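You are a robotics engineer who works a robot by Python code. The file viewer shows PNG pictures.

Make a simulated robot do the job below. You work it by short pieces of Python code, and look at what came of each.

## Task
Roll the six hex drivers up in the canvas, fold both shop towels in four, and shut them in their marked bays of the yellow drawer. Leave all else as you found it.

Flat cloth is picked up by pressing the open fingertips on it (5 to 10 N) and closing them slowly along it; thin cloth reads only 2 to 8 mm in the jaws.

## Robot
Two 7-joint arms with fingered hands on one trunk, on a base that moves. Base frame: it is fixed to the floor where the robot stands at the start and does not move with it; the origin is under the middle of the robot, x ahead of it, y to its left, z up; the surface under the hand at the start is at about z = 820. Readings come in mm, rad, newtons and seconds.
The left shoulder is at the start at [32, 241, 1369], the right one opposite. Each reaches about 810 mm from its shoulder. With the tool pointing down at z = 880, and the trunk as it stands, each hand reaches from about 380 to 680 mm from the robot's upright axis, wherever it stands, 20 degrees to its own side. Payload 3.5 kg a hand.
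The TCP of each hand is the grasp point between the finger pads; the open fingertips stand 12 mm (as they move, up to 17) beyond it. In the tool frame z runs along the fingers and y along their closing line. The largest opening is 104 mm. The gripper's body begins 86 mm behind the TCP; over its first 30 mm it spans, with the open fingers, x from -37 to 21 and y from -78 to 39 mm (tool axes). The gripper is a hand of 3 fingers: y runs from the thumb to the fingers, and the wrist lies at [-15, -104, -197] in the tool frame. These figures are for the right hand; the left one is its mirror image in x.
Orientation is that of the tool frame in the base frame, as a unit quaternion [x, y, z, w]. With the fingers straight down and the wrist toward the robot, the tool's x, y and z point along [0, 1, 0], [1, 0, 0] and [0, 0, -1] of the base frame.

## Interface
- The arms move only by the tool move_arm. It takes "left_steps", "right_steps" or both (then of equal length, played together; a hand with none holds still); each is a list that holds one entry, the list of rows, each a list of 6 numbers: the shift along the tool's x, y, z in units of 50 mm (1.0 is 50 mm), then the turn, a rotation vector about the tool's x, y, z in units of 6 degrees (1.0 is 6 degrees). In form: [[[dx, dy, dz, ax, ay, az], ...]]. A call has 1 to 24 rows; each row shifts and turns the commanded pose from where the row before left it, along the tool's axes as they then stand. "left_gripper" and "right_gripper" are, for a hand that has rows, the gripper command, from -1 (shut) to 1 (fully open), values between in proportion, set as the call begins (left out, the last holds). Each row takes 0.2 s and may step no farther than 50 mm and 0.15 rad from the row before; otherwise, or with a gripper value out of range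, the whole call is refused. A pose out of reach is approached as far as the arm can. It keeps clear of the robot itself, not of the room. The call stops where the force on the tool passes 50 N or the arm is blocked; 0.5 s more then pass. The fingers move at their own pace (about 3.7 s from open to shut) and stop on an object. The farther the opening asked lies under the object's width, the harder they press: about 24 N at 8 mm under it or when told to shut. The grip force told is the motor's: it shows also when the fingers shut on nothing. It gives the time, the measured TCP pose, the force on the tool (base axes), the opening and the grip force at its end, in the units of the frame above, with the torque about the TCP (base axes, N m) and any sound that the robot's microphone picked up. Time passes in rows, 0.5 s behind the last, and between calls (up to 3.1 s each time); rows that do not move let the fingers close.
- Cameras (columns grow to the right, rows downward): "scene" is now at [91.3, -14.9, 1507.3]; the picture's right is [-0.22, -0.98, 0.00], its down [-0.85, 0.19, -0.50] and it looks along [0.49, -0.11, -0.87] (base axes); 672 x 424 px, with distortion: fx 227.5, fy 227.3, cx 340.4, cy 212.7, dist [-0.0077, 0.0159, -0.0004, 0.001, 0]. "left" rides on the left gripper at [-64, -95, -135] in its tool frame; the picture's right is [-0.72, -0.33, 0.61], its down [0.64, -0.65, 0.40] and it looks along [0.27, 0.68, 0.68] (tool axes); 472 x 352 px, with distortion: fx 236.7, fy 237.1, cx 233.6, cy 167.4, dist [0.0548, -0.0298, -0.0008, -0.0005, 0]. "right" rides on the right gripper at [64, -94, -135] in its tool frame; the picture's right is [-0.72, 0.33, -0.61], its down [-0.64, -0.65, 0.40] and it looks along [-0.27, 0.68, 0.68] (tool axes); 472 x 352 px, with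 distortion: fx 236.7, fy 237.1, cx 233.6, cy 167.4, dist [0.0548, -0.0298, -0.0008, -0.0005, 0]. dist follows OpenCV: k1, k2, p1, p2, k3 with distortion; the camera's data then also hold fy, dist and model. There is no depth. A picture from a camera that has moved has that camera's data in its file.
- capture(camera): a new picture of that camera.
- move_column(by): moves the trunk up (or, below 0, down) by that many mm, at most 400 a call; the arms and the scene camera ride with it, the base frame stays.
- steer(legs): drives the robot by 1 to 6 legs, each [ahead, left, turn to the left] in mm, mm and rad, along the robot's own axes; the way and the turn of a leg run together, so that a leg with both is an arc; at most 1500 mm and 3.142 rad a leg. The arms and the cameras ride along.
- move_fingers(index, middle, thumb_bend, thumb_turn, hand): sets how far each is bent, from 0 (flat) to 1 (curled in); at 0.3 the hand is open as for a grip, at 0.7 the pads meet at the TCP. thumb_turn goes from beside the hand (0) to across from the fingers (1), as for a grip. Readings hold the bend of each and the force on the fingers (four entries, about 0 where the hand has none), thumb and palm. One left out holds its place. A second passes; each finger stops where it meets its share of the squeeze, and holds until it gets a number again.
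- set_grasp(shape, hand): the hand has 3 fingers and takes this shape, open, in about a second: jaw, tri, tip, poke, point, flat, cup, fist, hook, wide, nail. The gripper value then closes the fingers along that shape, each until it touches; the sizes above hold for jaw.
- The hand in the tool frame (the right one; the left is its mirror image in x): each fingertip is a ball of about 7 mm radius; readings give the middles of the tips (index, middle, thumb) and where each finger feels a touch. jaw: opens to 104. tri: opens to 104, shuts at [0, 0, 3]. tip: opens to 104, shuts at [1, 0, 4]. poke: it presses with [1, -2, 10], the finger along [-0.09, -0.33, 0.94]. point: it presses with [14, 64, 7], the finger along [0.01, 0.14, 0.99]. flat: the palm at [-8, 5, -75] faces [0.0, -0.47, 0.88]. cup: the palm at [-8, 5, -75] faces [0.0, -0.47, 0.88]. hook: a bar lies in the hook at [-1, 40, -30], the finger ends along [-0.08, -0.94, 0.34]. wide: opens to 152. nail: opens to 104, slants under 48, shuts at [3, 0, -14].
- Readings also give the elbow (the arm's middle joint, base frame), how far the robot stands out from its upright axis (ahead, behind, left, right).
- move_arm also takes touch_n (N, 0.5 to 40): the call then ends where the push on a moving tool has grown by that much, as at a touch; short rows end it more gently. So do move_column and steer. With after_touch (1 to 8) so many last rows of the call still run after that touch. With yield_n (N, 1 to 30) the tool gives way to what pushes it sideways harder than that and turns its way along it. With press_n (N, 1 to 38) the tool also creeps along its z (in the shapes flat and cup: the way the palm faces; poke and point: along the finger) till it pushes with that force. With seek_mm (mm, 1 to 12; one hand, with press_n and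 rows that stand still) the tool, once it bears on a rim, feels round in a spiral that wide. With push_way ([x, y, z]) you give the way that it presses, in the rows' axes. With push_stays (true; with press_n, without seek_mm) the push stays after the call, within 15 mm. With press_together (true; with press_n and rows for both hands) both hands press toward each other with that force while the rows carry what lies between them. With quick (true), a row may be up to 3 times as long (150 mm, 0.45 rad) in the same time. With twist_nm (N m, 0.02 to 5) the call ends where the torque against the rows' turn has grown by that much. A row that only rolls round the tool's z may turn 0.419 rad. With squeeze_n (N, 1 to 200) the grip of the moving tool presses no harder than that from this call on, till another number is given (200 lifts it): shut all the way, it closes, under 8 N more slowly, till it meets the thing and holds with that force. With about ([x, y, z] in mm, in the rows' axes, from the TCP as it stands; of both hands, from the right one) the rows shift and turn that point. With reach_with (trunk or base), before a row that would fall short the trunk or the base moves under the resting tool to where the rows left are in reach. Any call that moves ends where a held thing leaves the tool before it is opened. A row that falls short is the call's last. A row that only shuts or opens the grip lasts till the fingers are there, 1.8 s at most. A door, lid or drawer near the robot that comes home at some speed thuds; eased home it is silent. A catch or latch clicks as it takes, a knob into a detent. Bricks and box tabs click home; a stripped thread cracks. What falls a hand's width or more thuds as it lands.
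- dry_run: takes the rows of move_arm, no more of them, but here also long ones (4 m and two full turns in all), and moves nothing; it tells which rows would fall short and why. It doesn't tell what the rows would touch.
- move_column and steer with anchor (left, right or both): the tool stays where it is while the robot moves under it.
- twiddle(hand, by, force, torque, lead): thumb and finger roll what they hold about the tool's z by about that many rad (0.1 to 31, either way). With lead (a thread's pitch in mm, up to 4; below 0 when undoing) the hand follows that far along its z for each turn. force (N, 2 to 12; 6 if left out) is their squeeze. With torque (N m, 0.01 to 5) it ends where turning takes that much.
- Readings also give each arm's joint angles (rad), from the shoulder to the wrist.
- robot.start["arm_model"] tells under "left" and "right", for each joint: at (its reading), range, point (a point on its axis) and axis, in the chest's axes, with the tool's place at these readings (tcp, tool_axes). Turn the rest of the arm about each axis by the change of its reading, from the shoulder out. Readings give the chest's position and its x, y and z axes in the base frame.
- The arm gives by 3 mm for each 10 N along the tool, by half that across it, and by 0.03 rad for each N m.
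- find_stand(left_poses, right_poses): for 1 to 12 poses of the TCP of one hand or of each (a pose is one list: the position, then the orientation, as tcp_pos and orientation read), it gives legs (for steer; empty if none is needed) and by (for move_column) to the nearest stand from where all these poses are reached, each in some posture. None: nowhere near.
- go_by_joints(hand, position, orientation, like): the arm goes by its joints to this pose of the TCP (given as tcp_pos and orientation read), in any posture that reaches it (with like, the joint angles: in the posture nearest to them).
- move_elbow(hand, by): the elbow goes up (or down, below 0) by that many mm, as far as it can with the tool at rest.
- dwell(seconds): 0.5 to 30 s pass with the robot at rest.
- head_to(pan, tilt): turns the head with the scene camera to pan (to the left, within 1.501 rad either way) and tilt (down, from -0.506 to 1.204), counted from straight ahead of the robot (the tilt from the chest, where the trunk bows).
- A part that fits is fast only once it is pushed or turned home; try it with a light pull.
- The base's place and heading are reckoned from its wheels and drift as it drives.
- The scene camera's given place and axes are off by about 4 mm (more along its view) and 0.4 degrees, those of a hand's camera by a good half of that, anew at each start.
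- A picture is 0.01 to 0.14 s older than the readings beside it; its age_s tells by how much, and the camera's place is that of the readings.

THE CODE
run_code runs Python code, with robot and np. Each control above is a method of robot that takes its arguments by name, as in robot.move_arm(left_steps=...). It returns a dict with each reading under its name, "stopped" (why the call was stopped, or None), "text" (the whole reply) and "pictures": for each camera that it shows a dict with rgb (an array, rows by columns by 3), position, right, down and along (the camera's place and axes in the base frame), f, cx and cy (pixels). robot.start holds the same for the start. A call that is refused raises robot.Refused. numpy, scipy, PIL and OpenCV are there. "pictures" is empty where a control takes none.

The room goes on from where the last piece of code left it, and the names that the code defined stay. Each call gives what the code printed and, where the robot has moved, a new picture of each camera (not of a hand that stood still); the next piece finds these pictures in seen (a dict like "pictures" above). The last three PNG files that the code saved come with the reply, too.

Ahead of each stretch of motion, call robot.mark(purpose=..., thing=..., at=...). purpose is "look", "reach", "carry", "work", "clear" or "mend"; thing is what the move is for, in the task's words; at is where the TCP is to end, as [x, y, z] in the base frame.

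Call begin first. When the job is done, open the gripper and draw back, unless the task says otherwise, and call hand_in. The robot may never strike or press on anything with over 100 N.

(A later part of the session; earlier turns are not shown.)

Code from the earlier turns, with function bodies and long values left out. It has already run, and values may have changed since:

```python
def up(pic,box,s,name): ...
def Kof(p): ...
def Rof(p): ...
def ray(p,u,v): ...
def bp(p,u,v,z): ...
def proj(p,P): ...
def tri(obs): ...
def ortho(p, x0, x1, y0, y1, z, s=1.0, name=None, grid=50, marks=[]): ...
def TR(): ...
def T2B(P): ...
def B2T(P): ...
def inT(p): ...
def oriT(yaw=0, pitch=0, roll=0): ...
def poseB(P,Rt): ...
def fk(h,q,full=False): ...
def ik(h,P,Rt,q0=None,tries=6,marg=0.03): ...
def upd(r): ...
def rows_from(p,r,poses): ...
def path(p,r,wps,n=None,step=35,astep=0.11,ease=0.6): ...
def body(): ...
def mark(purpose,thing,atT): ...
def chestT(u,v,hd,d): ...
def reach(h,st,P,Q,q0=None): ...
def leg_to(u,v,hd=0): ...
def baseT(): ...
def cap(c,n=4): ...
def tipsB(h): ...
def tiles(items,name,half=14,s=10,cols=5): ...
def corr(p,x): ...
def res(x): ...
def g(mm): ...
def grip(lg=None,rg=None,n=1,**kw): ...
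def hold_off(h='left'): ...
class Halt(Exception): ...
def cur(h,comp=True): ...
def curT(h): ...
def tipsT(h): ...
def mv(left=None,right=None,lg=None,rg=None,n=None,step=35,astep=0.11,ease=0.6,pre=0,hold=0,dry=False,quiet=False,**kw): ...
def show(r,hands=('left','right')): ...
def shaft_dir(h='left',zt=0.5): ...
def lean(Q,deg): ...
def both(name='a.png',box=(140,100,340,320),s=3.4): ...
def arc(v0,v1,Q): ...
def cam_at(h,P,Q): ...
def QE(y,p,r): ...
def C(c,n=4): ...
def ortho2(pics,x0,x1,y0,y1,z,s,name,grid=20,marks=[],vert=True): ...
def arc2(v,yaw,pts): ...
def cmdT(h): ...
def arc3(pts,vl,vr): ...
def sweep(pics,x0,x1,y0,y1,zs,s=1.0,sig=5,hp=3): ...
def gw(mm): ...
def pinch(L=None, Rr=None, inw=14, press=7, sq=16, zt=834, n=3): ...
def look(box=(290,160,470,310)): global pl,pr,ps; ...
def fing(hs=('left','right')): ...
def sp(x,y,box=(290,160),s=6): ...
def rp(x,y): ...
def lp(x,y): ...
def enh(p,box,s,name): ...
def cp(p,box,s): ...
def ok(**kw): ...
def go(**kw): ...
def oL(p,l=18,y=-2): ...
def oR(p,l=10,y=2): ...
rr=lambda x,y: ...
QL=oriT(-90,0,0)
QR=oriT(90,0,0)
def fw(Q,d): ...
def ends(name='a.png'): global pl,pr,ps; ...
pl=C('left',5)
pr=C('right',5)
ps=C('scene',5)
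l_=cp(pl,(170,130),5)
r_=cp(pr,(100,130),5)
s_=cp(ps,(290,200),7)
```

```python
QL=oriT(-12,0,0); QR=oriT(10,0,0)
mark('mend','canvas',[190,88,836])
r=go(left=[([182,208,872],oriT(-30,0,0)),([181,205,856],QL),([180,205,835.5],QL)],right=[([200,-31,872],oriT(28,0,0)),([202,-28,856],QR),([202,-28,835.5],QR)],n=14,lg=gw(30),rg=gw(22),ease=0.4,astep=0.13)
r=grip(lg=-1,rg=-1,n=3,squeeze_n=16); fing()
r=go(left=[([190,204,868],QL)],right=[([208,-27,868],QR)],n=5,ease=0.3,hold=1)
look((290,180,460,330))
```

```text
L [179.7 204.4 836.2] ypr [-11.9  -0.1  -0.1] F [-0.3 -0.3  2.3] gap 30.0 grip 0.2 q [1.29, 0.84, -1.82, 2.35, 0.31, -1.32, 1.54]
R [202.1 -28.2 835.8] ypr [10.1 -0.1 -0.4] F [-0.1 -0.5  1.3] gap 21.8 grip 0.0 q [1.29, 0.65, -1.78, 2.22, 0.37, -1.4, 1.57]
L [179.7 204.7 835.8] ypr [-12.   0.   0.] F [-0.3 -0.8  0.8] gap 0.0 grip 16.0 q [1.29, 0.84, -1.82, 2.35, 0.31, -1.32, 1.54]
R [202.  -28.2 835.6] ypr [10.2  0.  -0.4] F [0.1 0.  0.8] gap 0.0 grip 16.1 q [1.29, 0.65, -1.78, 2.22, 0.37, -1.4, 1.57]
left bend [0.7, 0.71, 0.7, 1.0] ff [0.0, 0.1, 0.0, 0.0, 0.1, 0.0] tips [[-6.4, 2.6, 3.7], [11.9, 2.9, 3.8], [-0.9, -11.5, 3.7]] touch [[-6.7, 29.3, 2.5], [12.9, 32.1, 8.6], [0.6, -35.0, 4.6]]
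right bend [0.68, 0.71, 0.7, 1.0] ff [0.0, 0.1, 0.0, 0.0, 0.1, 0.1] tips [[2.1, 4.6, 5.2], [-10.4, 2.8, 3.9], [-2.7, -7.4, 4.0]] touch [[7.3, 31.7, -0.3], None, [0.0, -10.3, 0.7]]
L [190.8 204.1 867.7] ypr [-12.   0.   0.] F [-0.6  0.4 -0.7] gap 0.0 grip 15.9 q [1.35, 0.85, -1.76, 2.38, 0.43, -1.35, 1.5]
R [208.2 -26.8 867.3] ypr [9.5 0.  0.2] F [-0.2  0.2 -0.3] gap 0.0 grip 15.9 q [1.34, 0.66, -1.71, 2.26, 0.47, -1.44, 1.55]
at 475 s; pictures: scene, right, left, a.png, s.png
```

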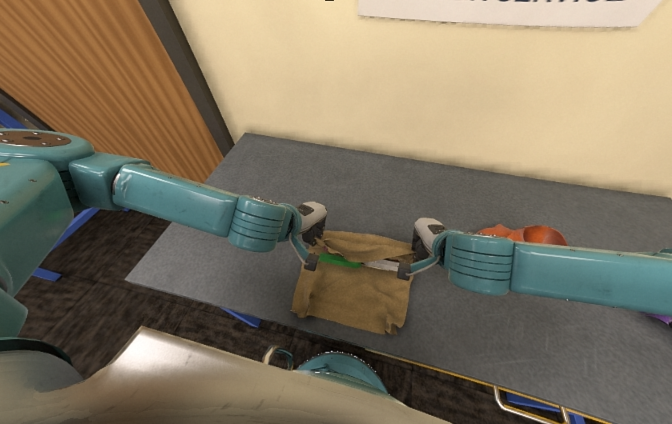

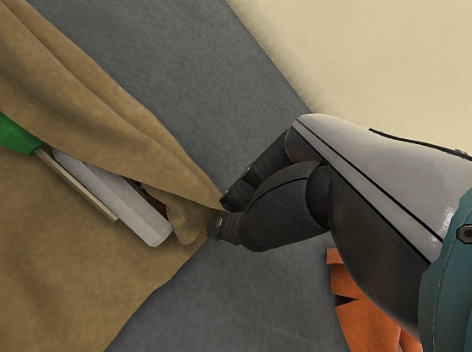

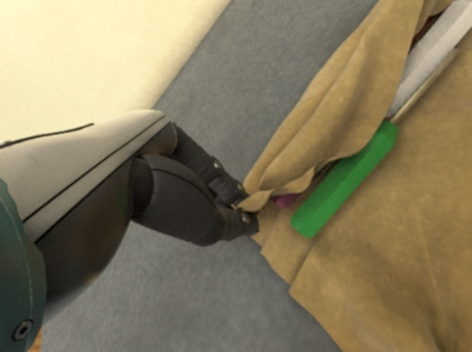

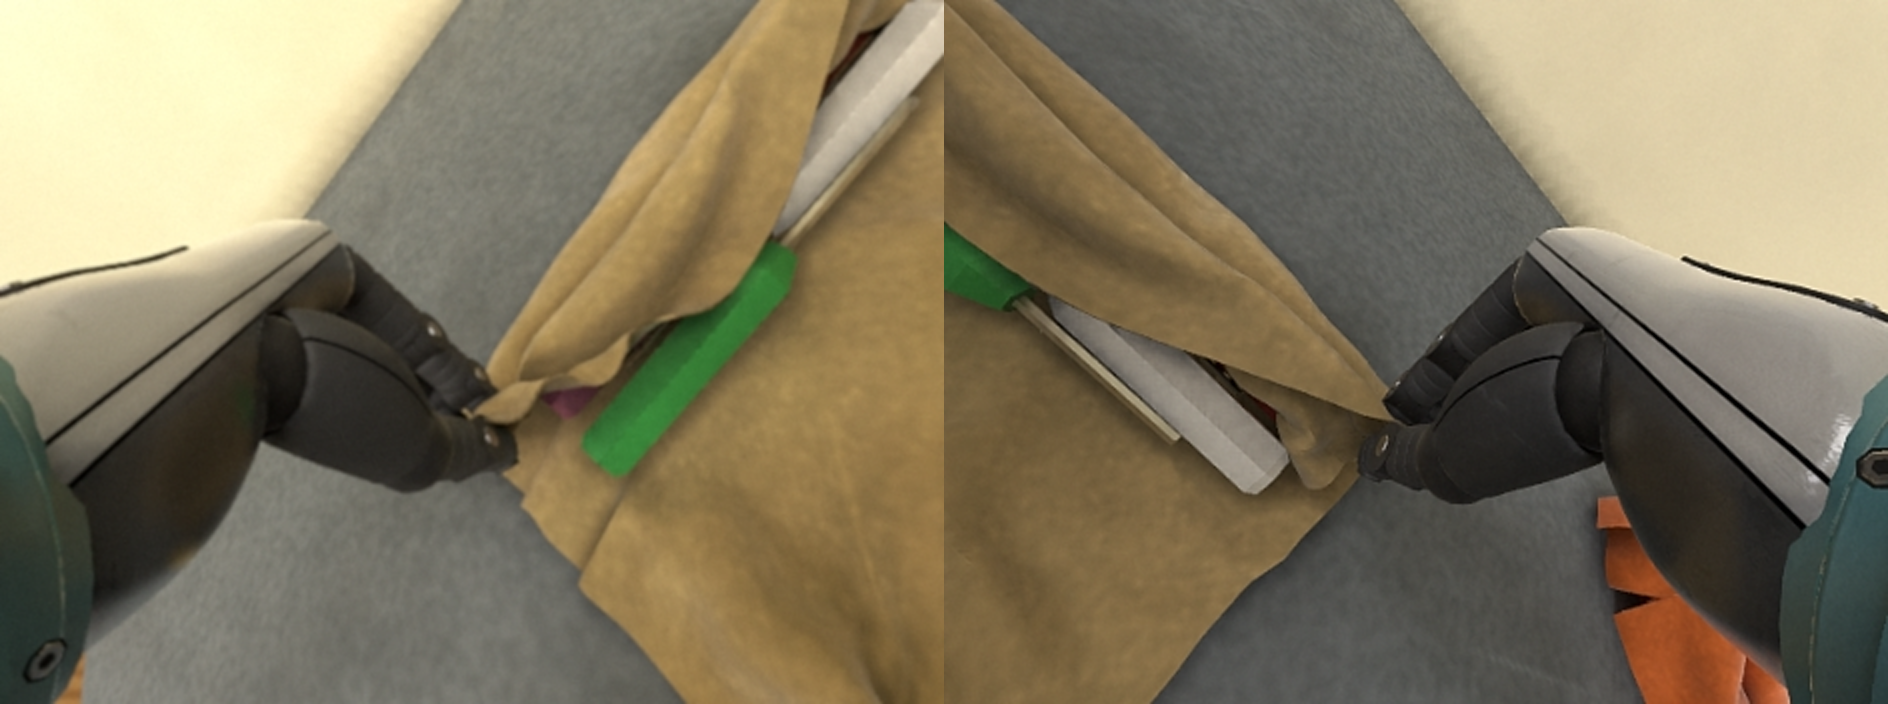

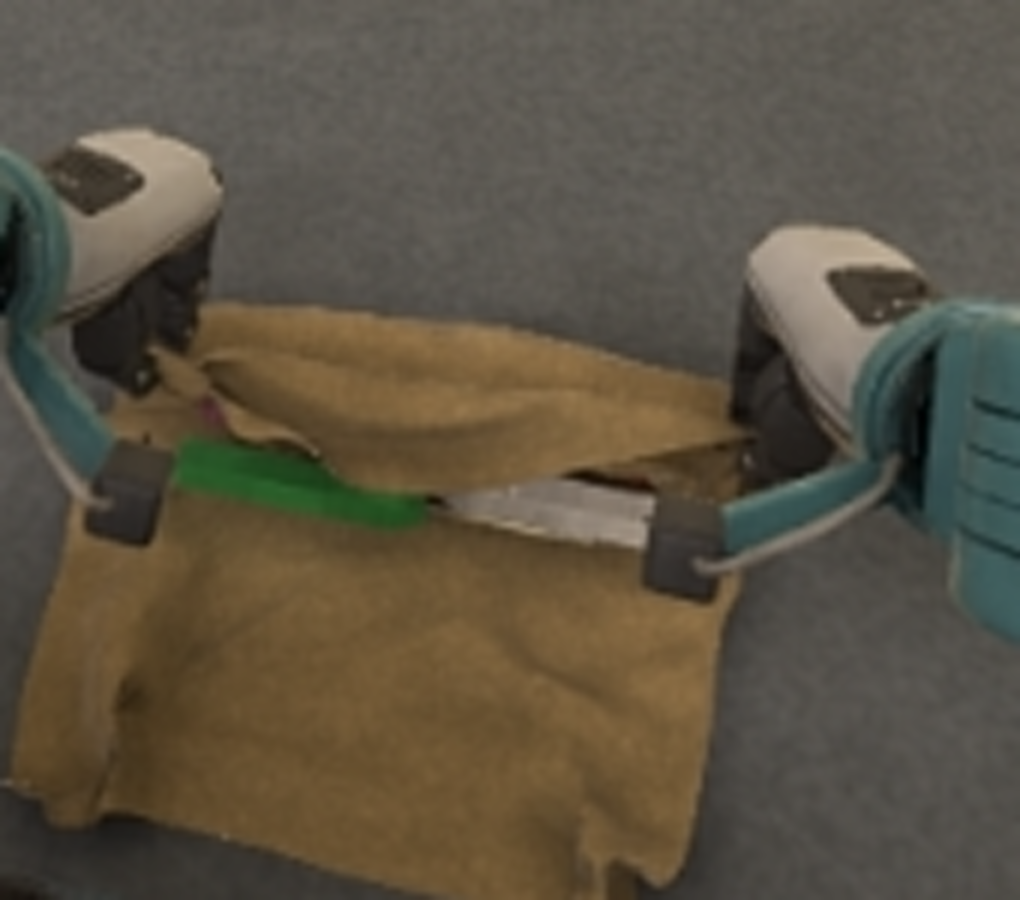

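```python
look((150,60,520,330))
print(curT('left'),curT('right'))
```

```text
(array([190.8, 204.1, 867.7]), Rotation.from_matrix(array([[ 0.2,  1. ,  0. ],
                            [ 1. , -0.2,  0. ],
                            [ 0. ,  0. , -1. ]]))) (array([208.2, -26.8, 867.3]), Rotation.from_matrix(array([[-0.2,  1. , -0. ],
                            [ 1. ,  0.2,  0. ],
                            [ 0. , -0. , -1. ]])))
at 479 s; pictures: a.png, s.png
```

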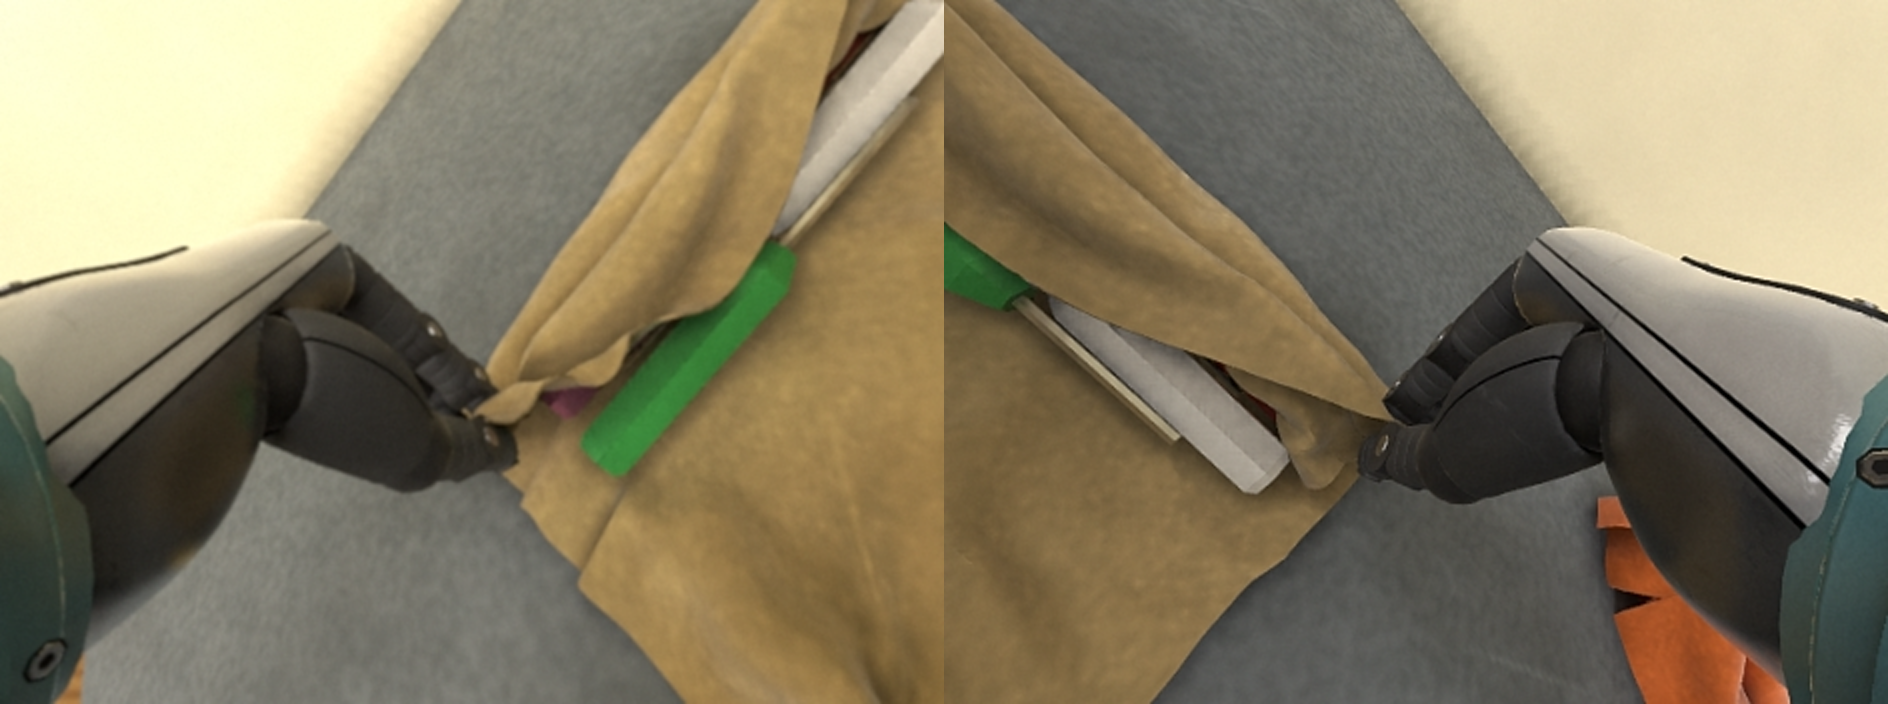

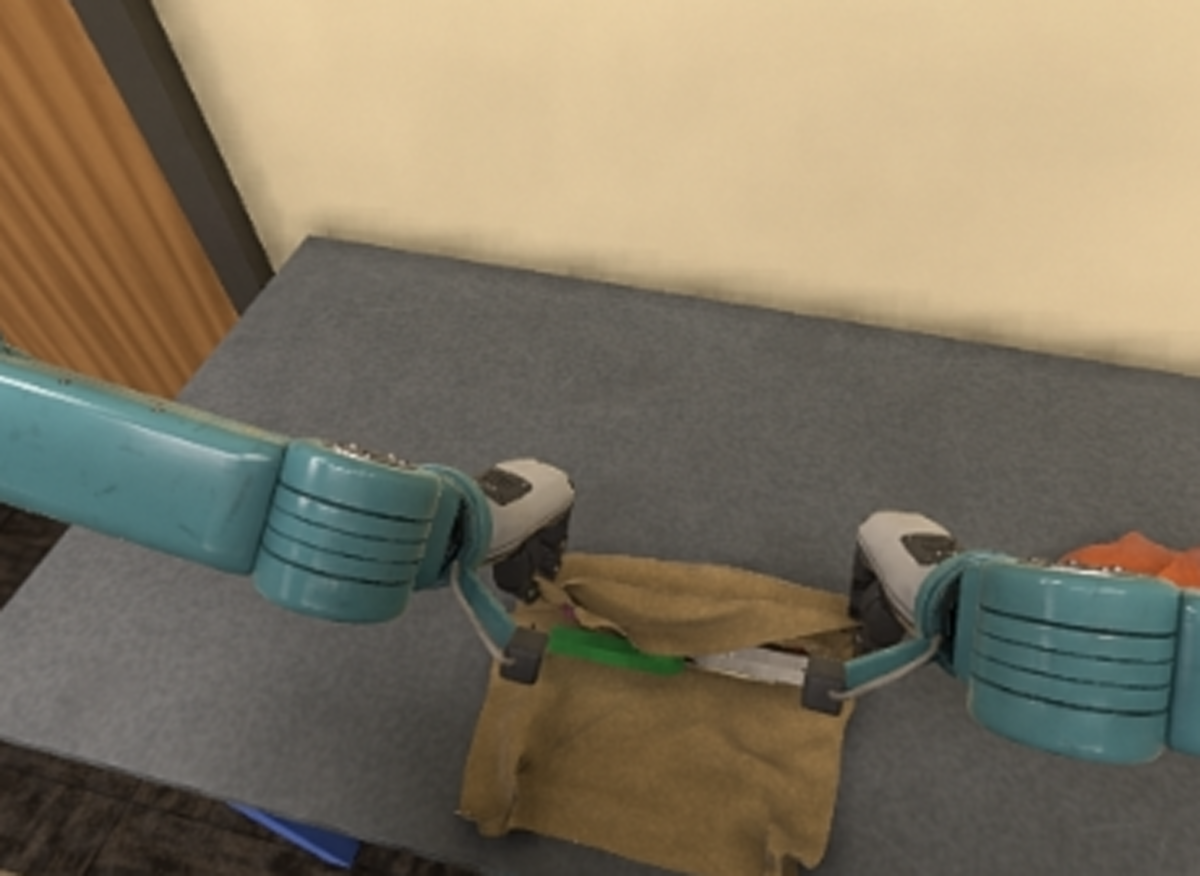

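```python
QL=oriT(-12,0.5); QR=oriT(10,0.5)
mark('work','canvas inner flap over the hex drivers',[170,205,884])
go(left=[([184,205,884],QL),([170,206,884],QL)],right=[([196,-29,884],QR),([176,-31,884],QR)],n=7)
look((250,170,480,330))
```

```text
L [169.3 206.2 884.5] ypr [-12.    0.7   0.1] F [ 0.3  0.  -0.4] gap 0.0 grip 15.9 q [1.37, 0.87, -1.74, 2.47, 0.46, -1.42, 1.51]
R [176.3 -31.4 884.8] ypr [10.2  0.3  0.1] F [-0.3  0.2 -0.4] gap 0.0 grip 16.3 q [1.36, 0.69, -1.72, 2.4, 0.48, -1.53, 1.59]
at 481 s; pictures: scene, right, left, a.png, s.png
```

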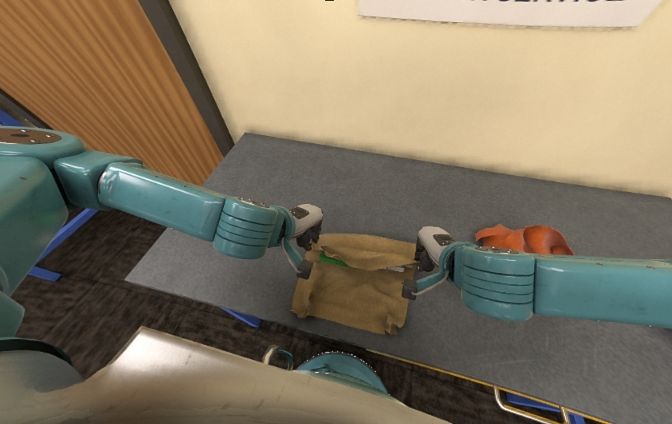

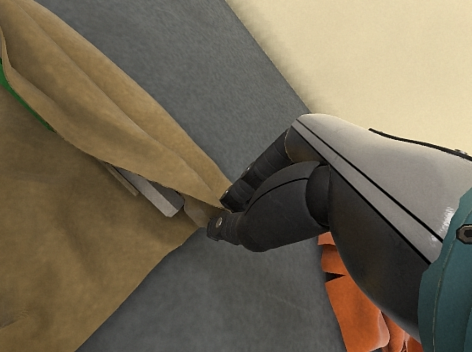

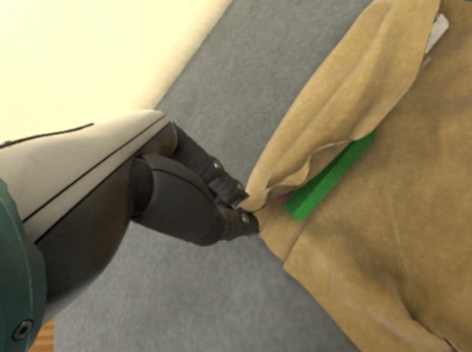

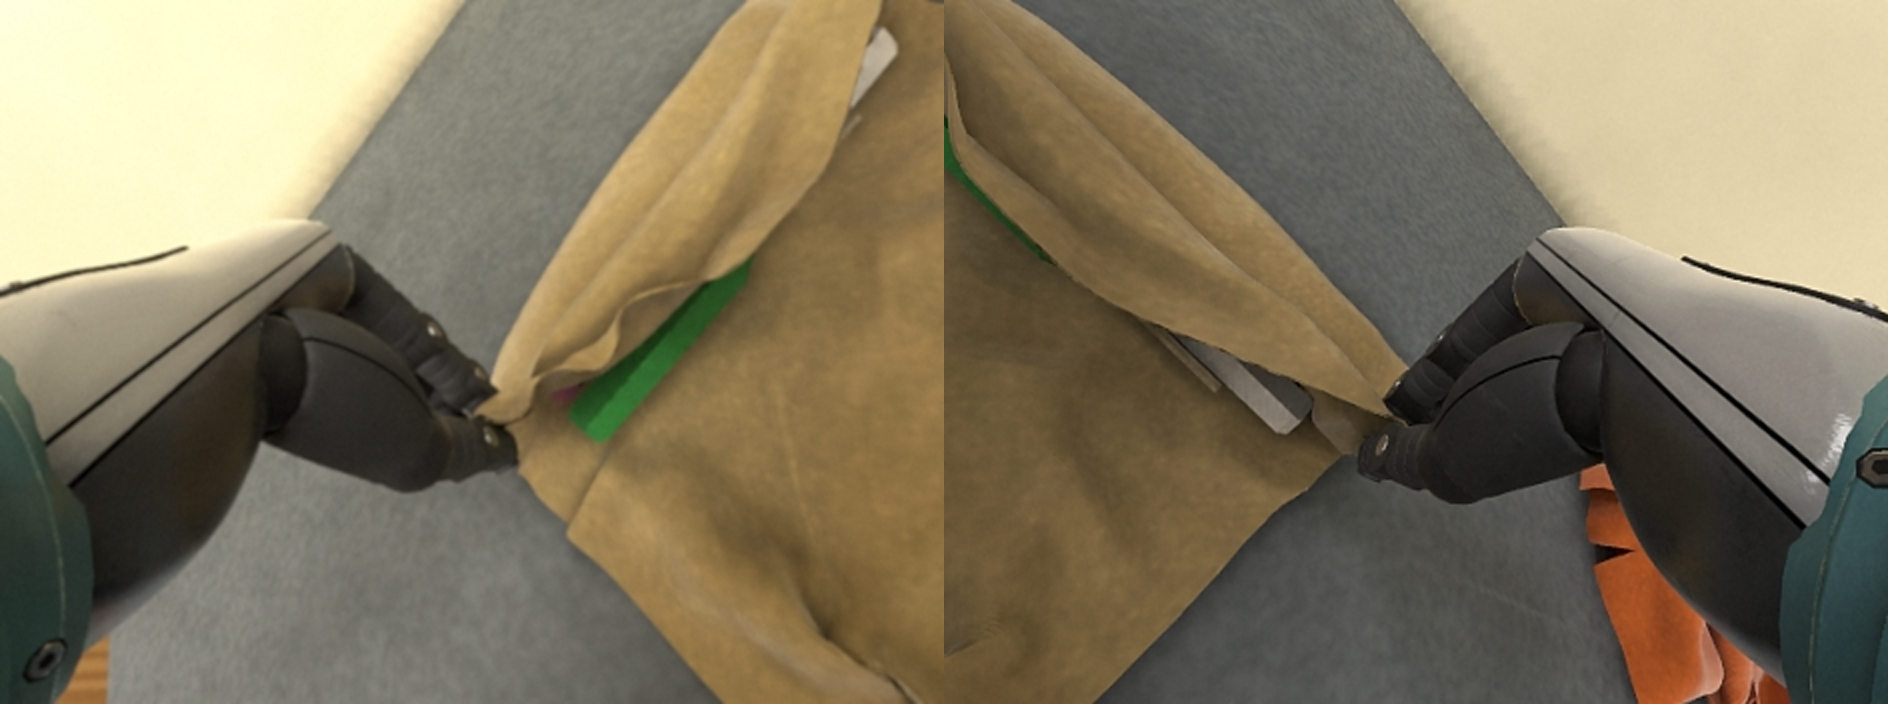

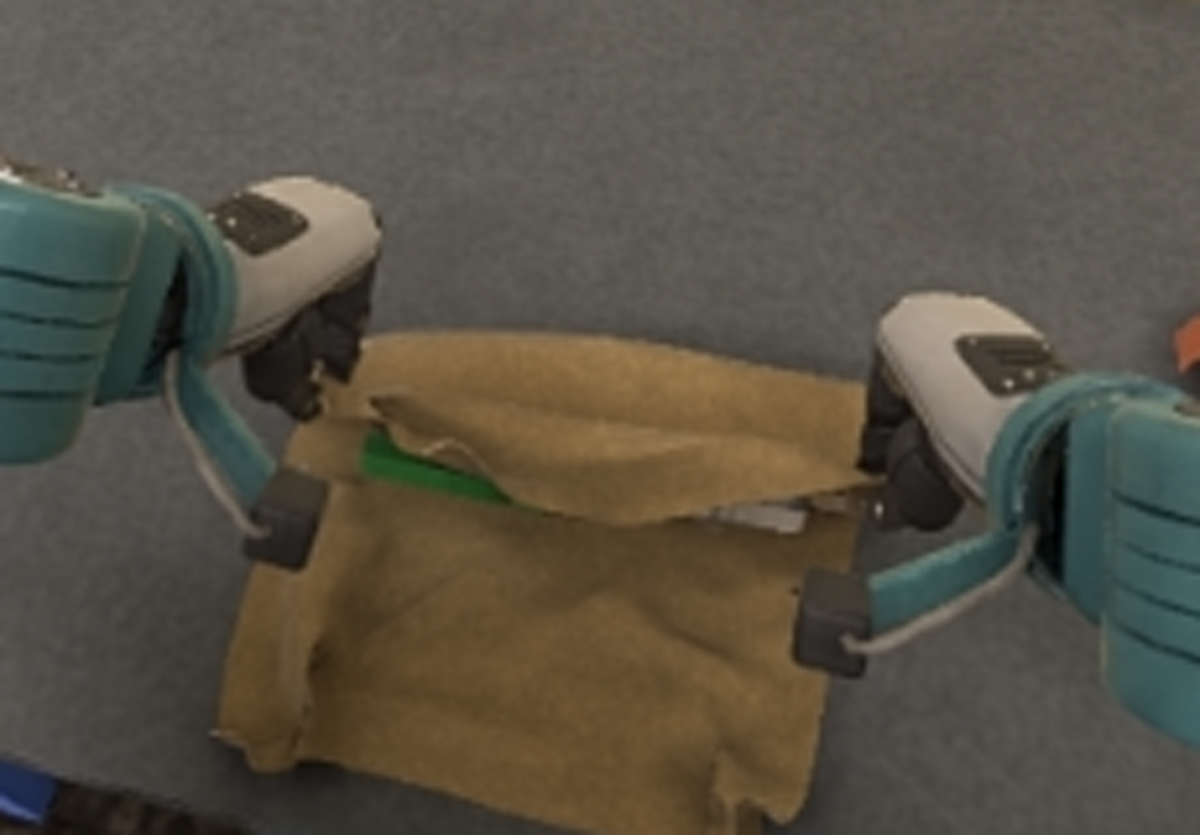

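```python
mark('work','canvas inner flap over the hex drivers',[145,209,868])
go(left=[([156,208,880],QL),([145,209,868],QL)],right=[([160,-34,880],QR),([146,-35,868],QR)],n=6)
look((250,170,480,330))
```

```text
left hand would fall short: row 3 (row 3: joint 4 at its end (1 is at the shoulder); short by 5.0 mm and 0.0 rad; the last pose is in reach with the trunk moved by 50.0 mm; with reach_with the robot looks for a place from which the rows are in reach)
Traceback (most recent call last):
  File "code150", line 2, in <module>
    go(left=[([156,208,880],QL),([145,209,868],QL)],right=[([160,-34,880],QR),([146,-35,868],QR)],n=6)
    ~~^^^^^^^^^^^^^^^^^^^^^^^^^^^^^^^^^^^^^^^^^^^^^^^^^^^^^^^^^^^^^^^^^^^^^^^^^^^^^^^^^^^^^^^^^^^^^^^^
  File "code121", line 10, in go
    ok(**kw); return mv(**kw)
    ~~^^^^^^
  File "code121", line 8, in ok
    print(r['text'].split('\n')[0]); raise Halt('dry')
                                     ^^^^^^^^^^^^^^^^^
Halt: dry
at 481 s; pictures: scene
```

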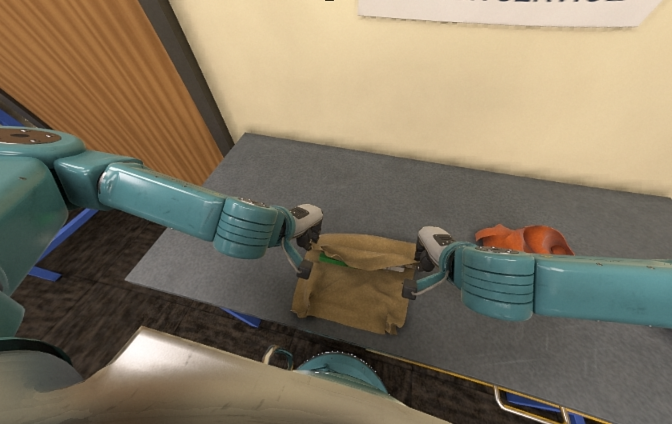

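```python
QL=oriT(-12,12); QR=oriT(10,12)
go(left=[([157,208,879],oriT(-12,7)),([145,209,866],QL)],right=[([161,-34,879],oriT(10,7)),([146,-35,866],QR)],n=6)
look((250,170,480,330))
```

```text
L [145.  208.9 865.7] ypr [-12.   11.6   0. ] F [-1.2 -0.7 -0.4] gap 0.0 grip 16.1 q [1.39, 0.84, -1.75, 2.42, 0.67, -1.4, 1.47]
R [145.5 -34.9 865.5] ypr [10.2 11.9 -0.4] F [-0.6 -0.5 -0.6] gap 0.0 grip 15.8 q [1.34, 0.67, -1.69, 2.36, 0.68, -1.52, 1.55]
at 483 s; pictures: scene, right, left, a.png, s.png
```

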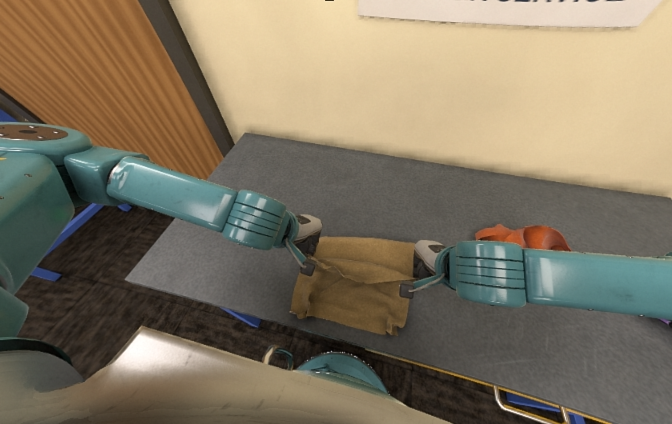

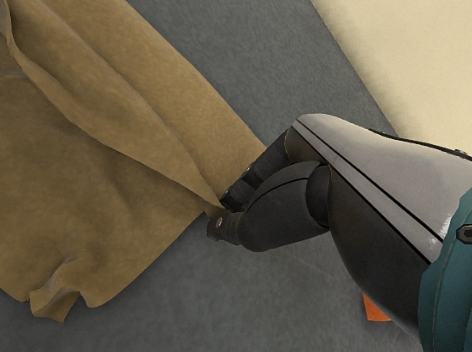

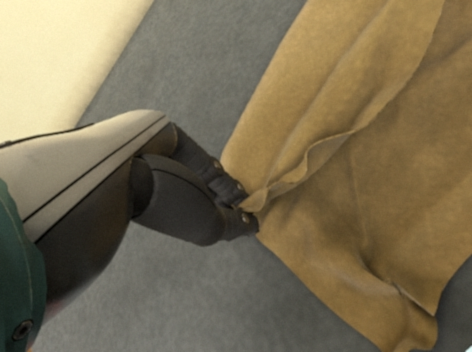

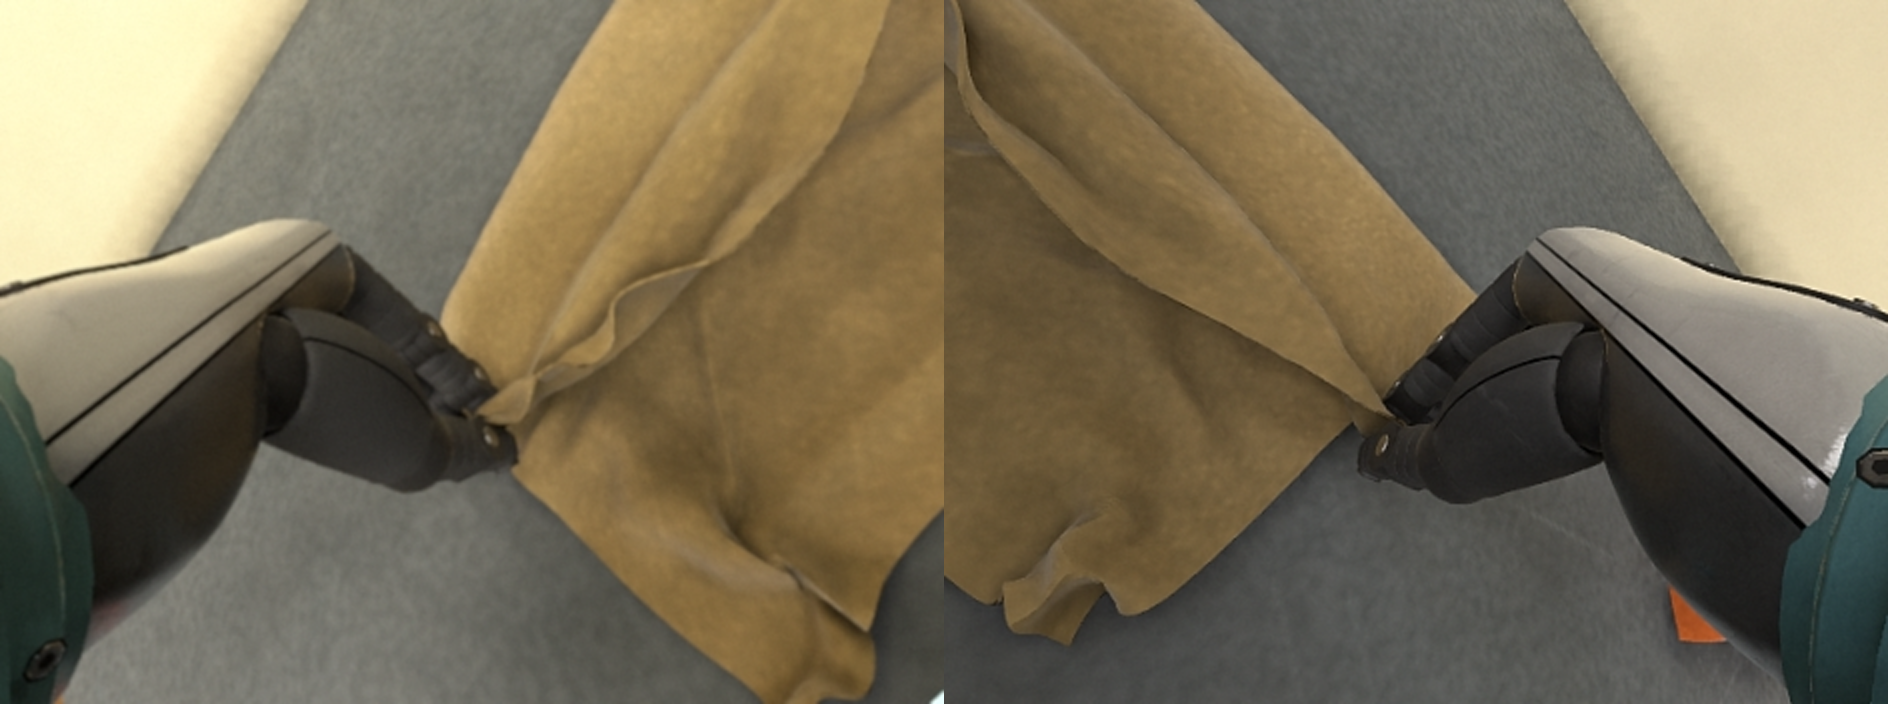

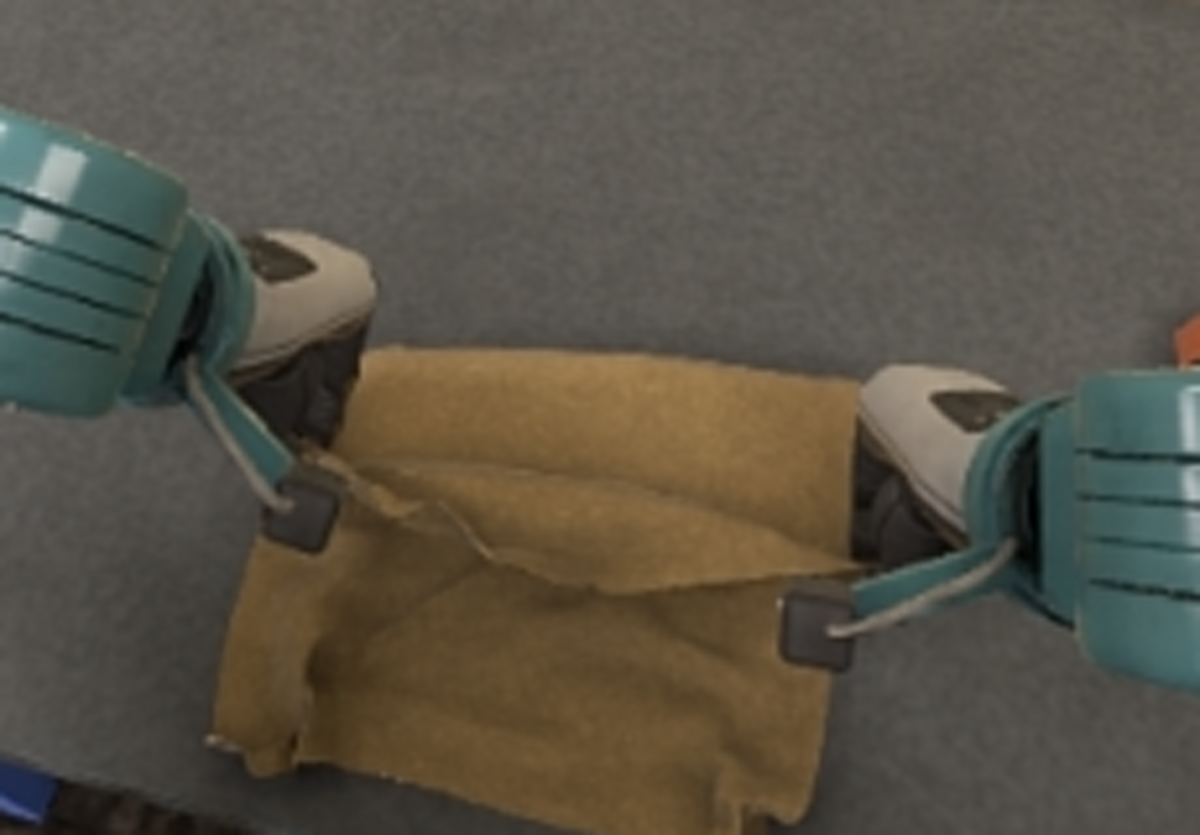

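```python
ortho2([pl,pr,ps],10,280,-70,260,845,2.2,'o.png',vert=False)
ortho2([pl,pr,ps],10,280,-70,260,828,2.2,'o2.png',vert=False)
```

```text
at 483 s; pictures: none, as the robot has not moved
```

View o.png

```text
The path o.png is not an absolute path, it should start with `/`. Maybe you meant /o.png?
```

```python
import os
print(os.getcwd(), os.listdir('.'))
ortho2([pl,pr,ps],10,280,-70,260,845,1.9,'o.png',vert=False)
```

```text
/workdir/runs/start0 ['now.json', '.link', 'r.png', '.new', 'a.png', '.mark', 'c.png', 's.png', '.shown', 'l.png', 't2.png', 'printed.txt', 'o2.png', 'pics', 'o.png', 't1.png', 'b.png']
at 483 s; pictures: o.png
```

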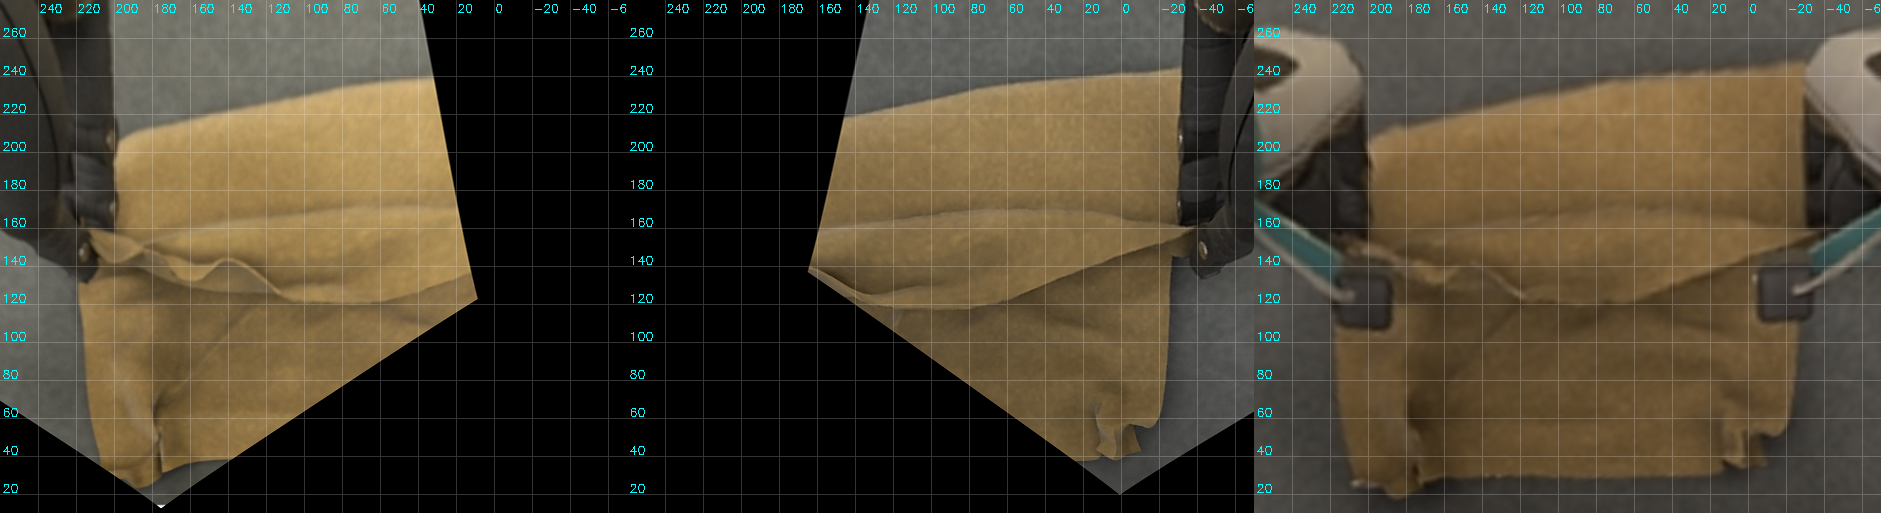

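```python
QL=oriT(-12,8); QR=oriT(10,8)
mark('work','canvas inner flap over the hex drivers',[150,208,839])
go(left=[([144,209,850],oriT(-12,10)),([150,208,839],QL)],right=[([147,-35,850],oriT(10,10)),([155,-34,839],QR)],n=5)
look((250,170,480,330))
```

```text
L [149.8 208.  839.1] ypr [-12.    8.1   0.1] F [-1.7 -0.3  0.9] gap 0.0 grip 15.9 q [1.31, 0.84, -1.79, 2.39, 0.5, -1.37, 1.5]
R [155.2 -33.9 839.2] ypr [10.   8.   0.4] F [-0.4 -0.2 -0.1] gap 0.0 grip 16.5 q [1.29, 0.67, -1.76, 2.32, 0.52, -1.46, 1.58]
at 484 s; pictures: scene, right, left, a.png, s.png
```

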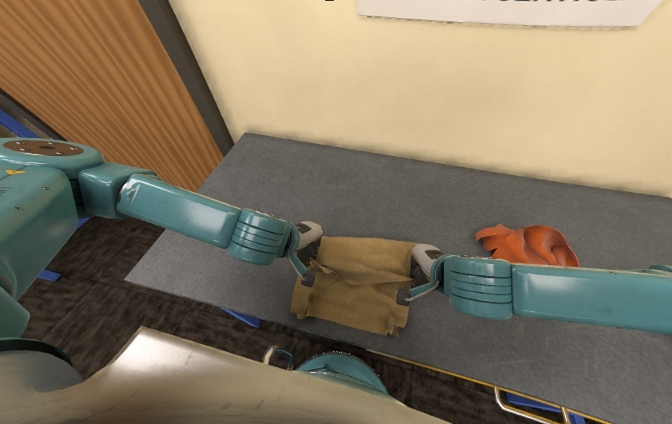

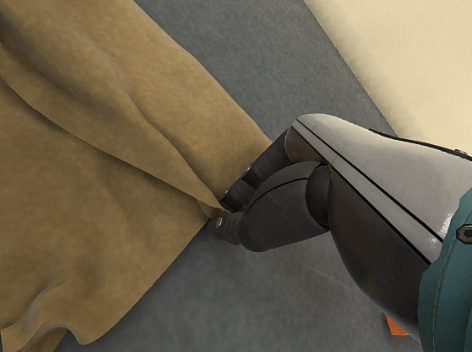

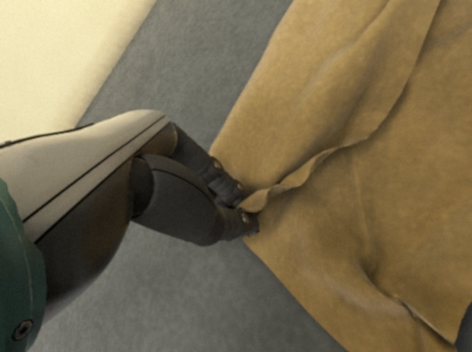

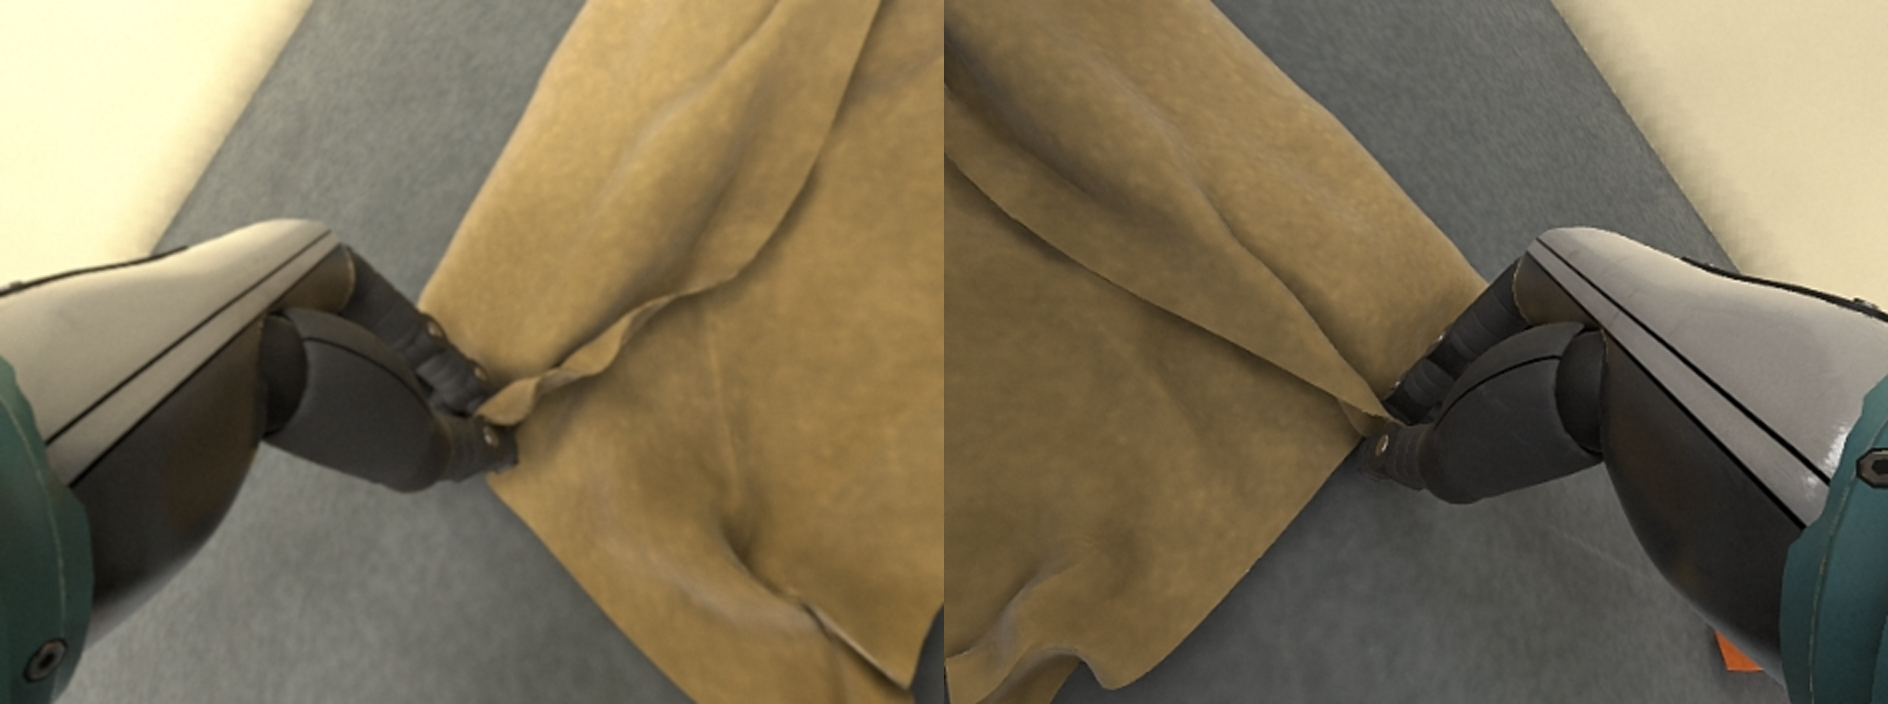

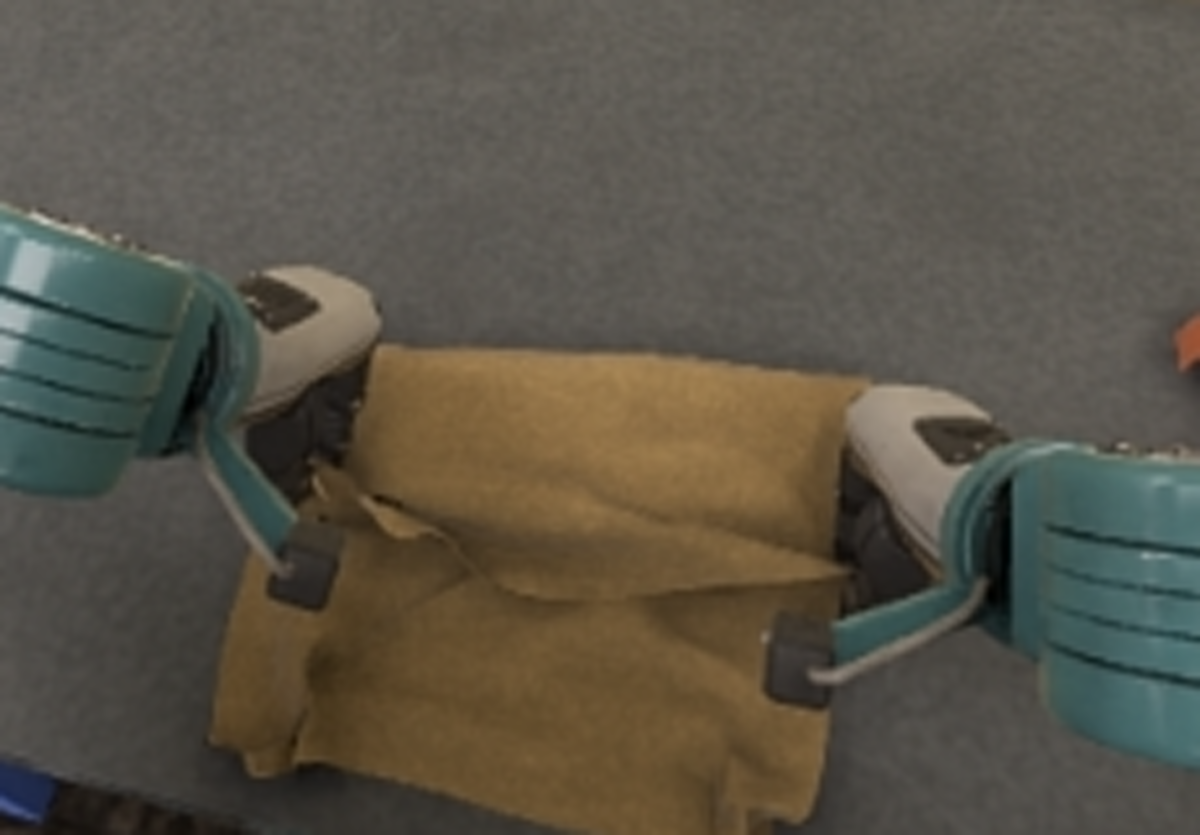

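```python
ortho2([pl,pr,ps],0,160,-50,240,828,2.1,'o.png',vert=False)
mark('clear','canvas inner flap',[140,222,866])
mv(left=[([149,211,840],QL)],right=[([154,-37,840],QR)],n=3,hold=2,lg=gw(30),rg=gw(30),ease=0,quiet=True)
mark('reach','near corners of the canvas',[70,190,872])
go(left=[([146,222,858],oriT(-20,8)),([115,215,875],oriT(-55,3)),([72,190,872],oriT(-88,0.5))],right=[([150,-48,858],oriT(18,8)),([118,-38,875],oriT(55,3)),([74,-5,872],oriT(88,0.5))],lg=gw(42),rg=gw(42))
look((250,170,480,350))
```

```text
L [ 72.  190.1 872.3] ypr [-88.2   0.2   0.1] F [ 0.   0.  -0.2] gap 41.6 grip 0.1 q [1.66, 1.02, -2.11, 2.45, 1.12, -0.59, -0.03]
R [ 74.4  -4.8 871.8] ypr [88.   0.3  0.3] F [ 0.3  0.  -1.2] gap 40.5 grip 0.0 q [1.63, 0.8, -2.05, 2.4, 0.98, -0.64, 0.25]
at 489 s; pictures: scene, right, left, o.png, a.png, s.png
```

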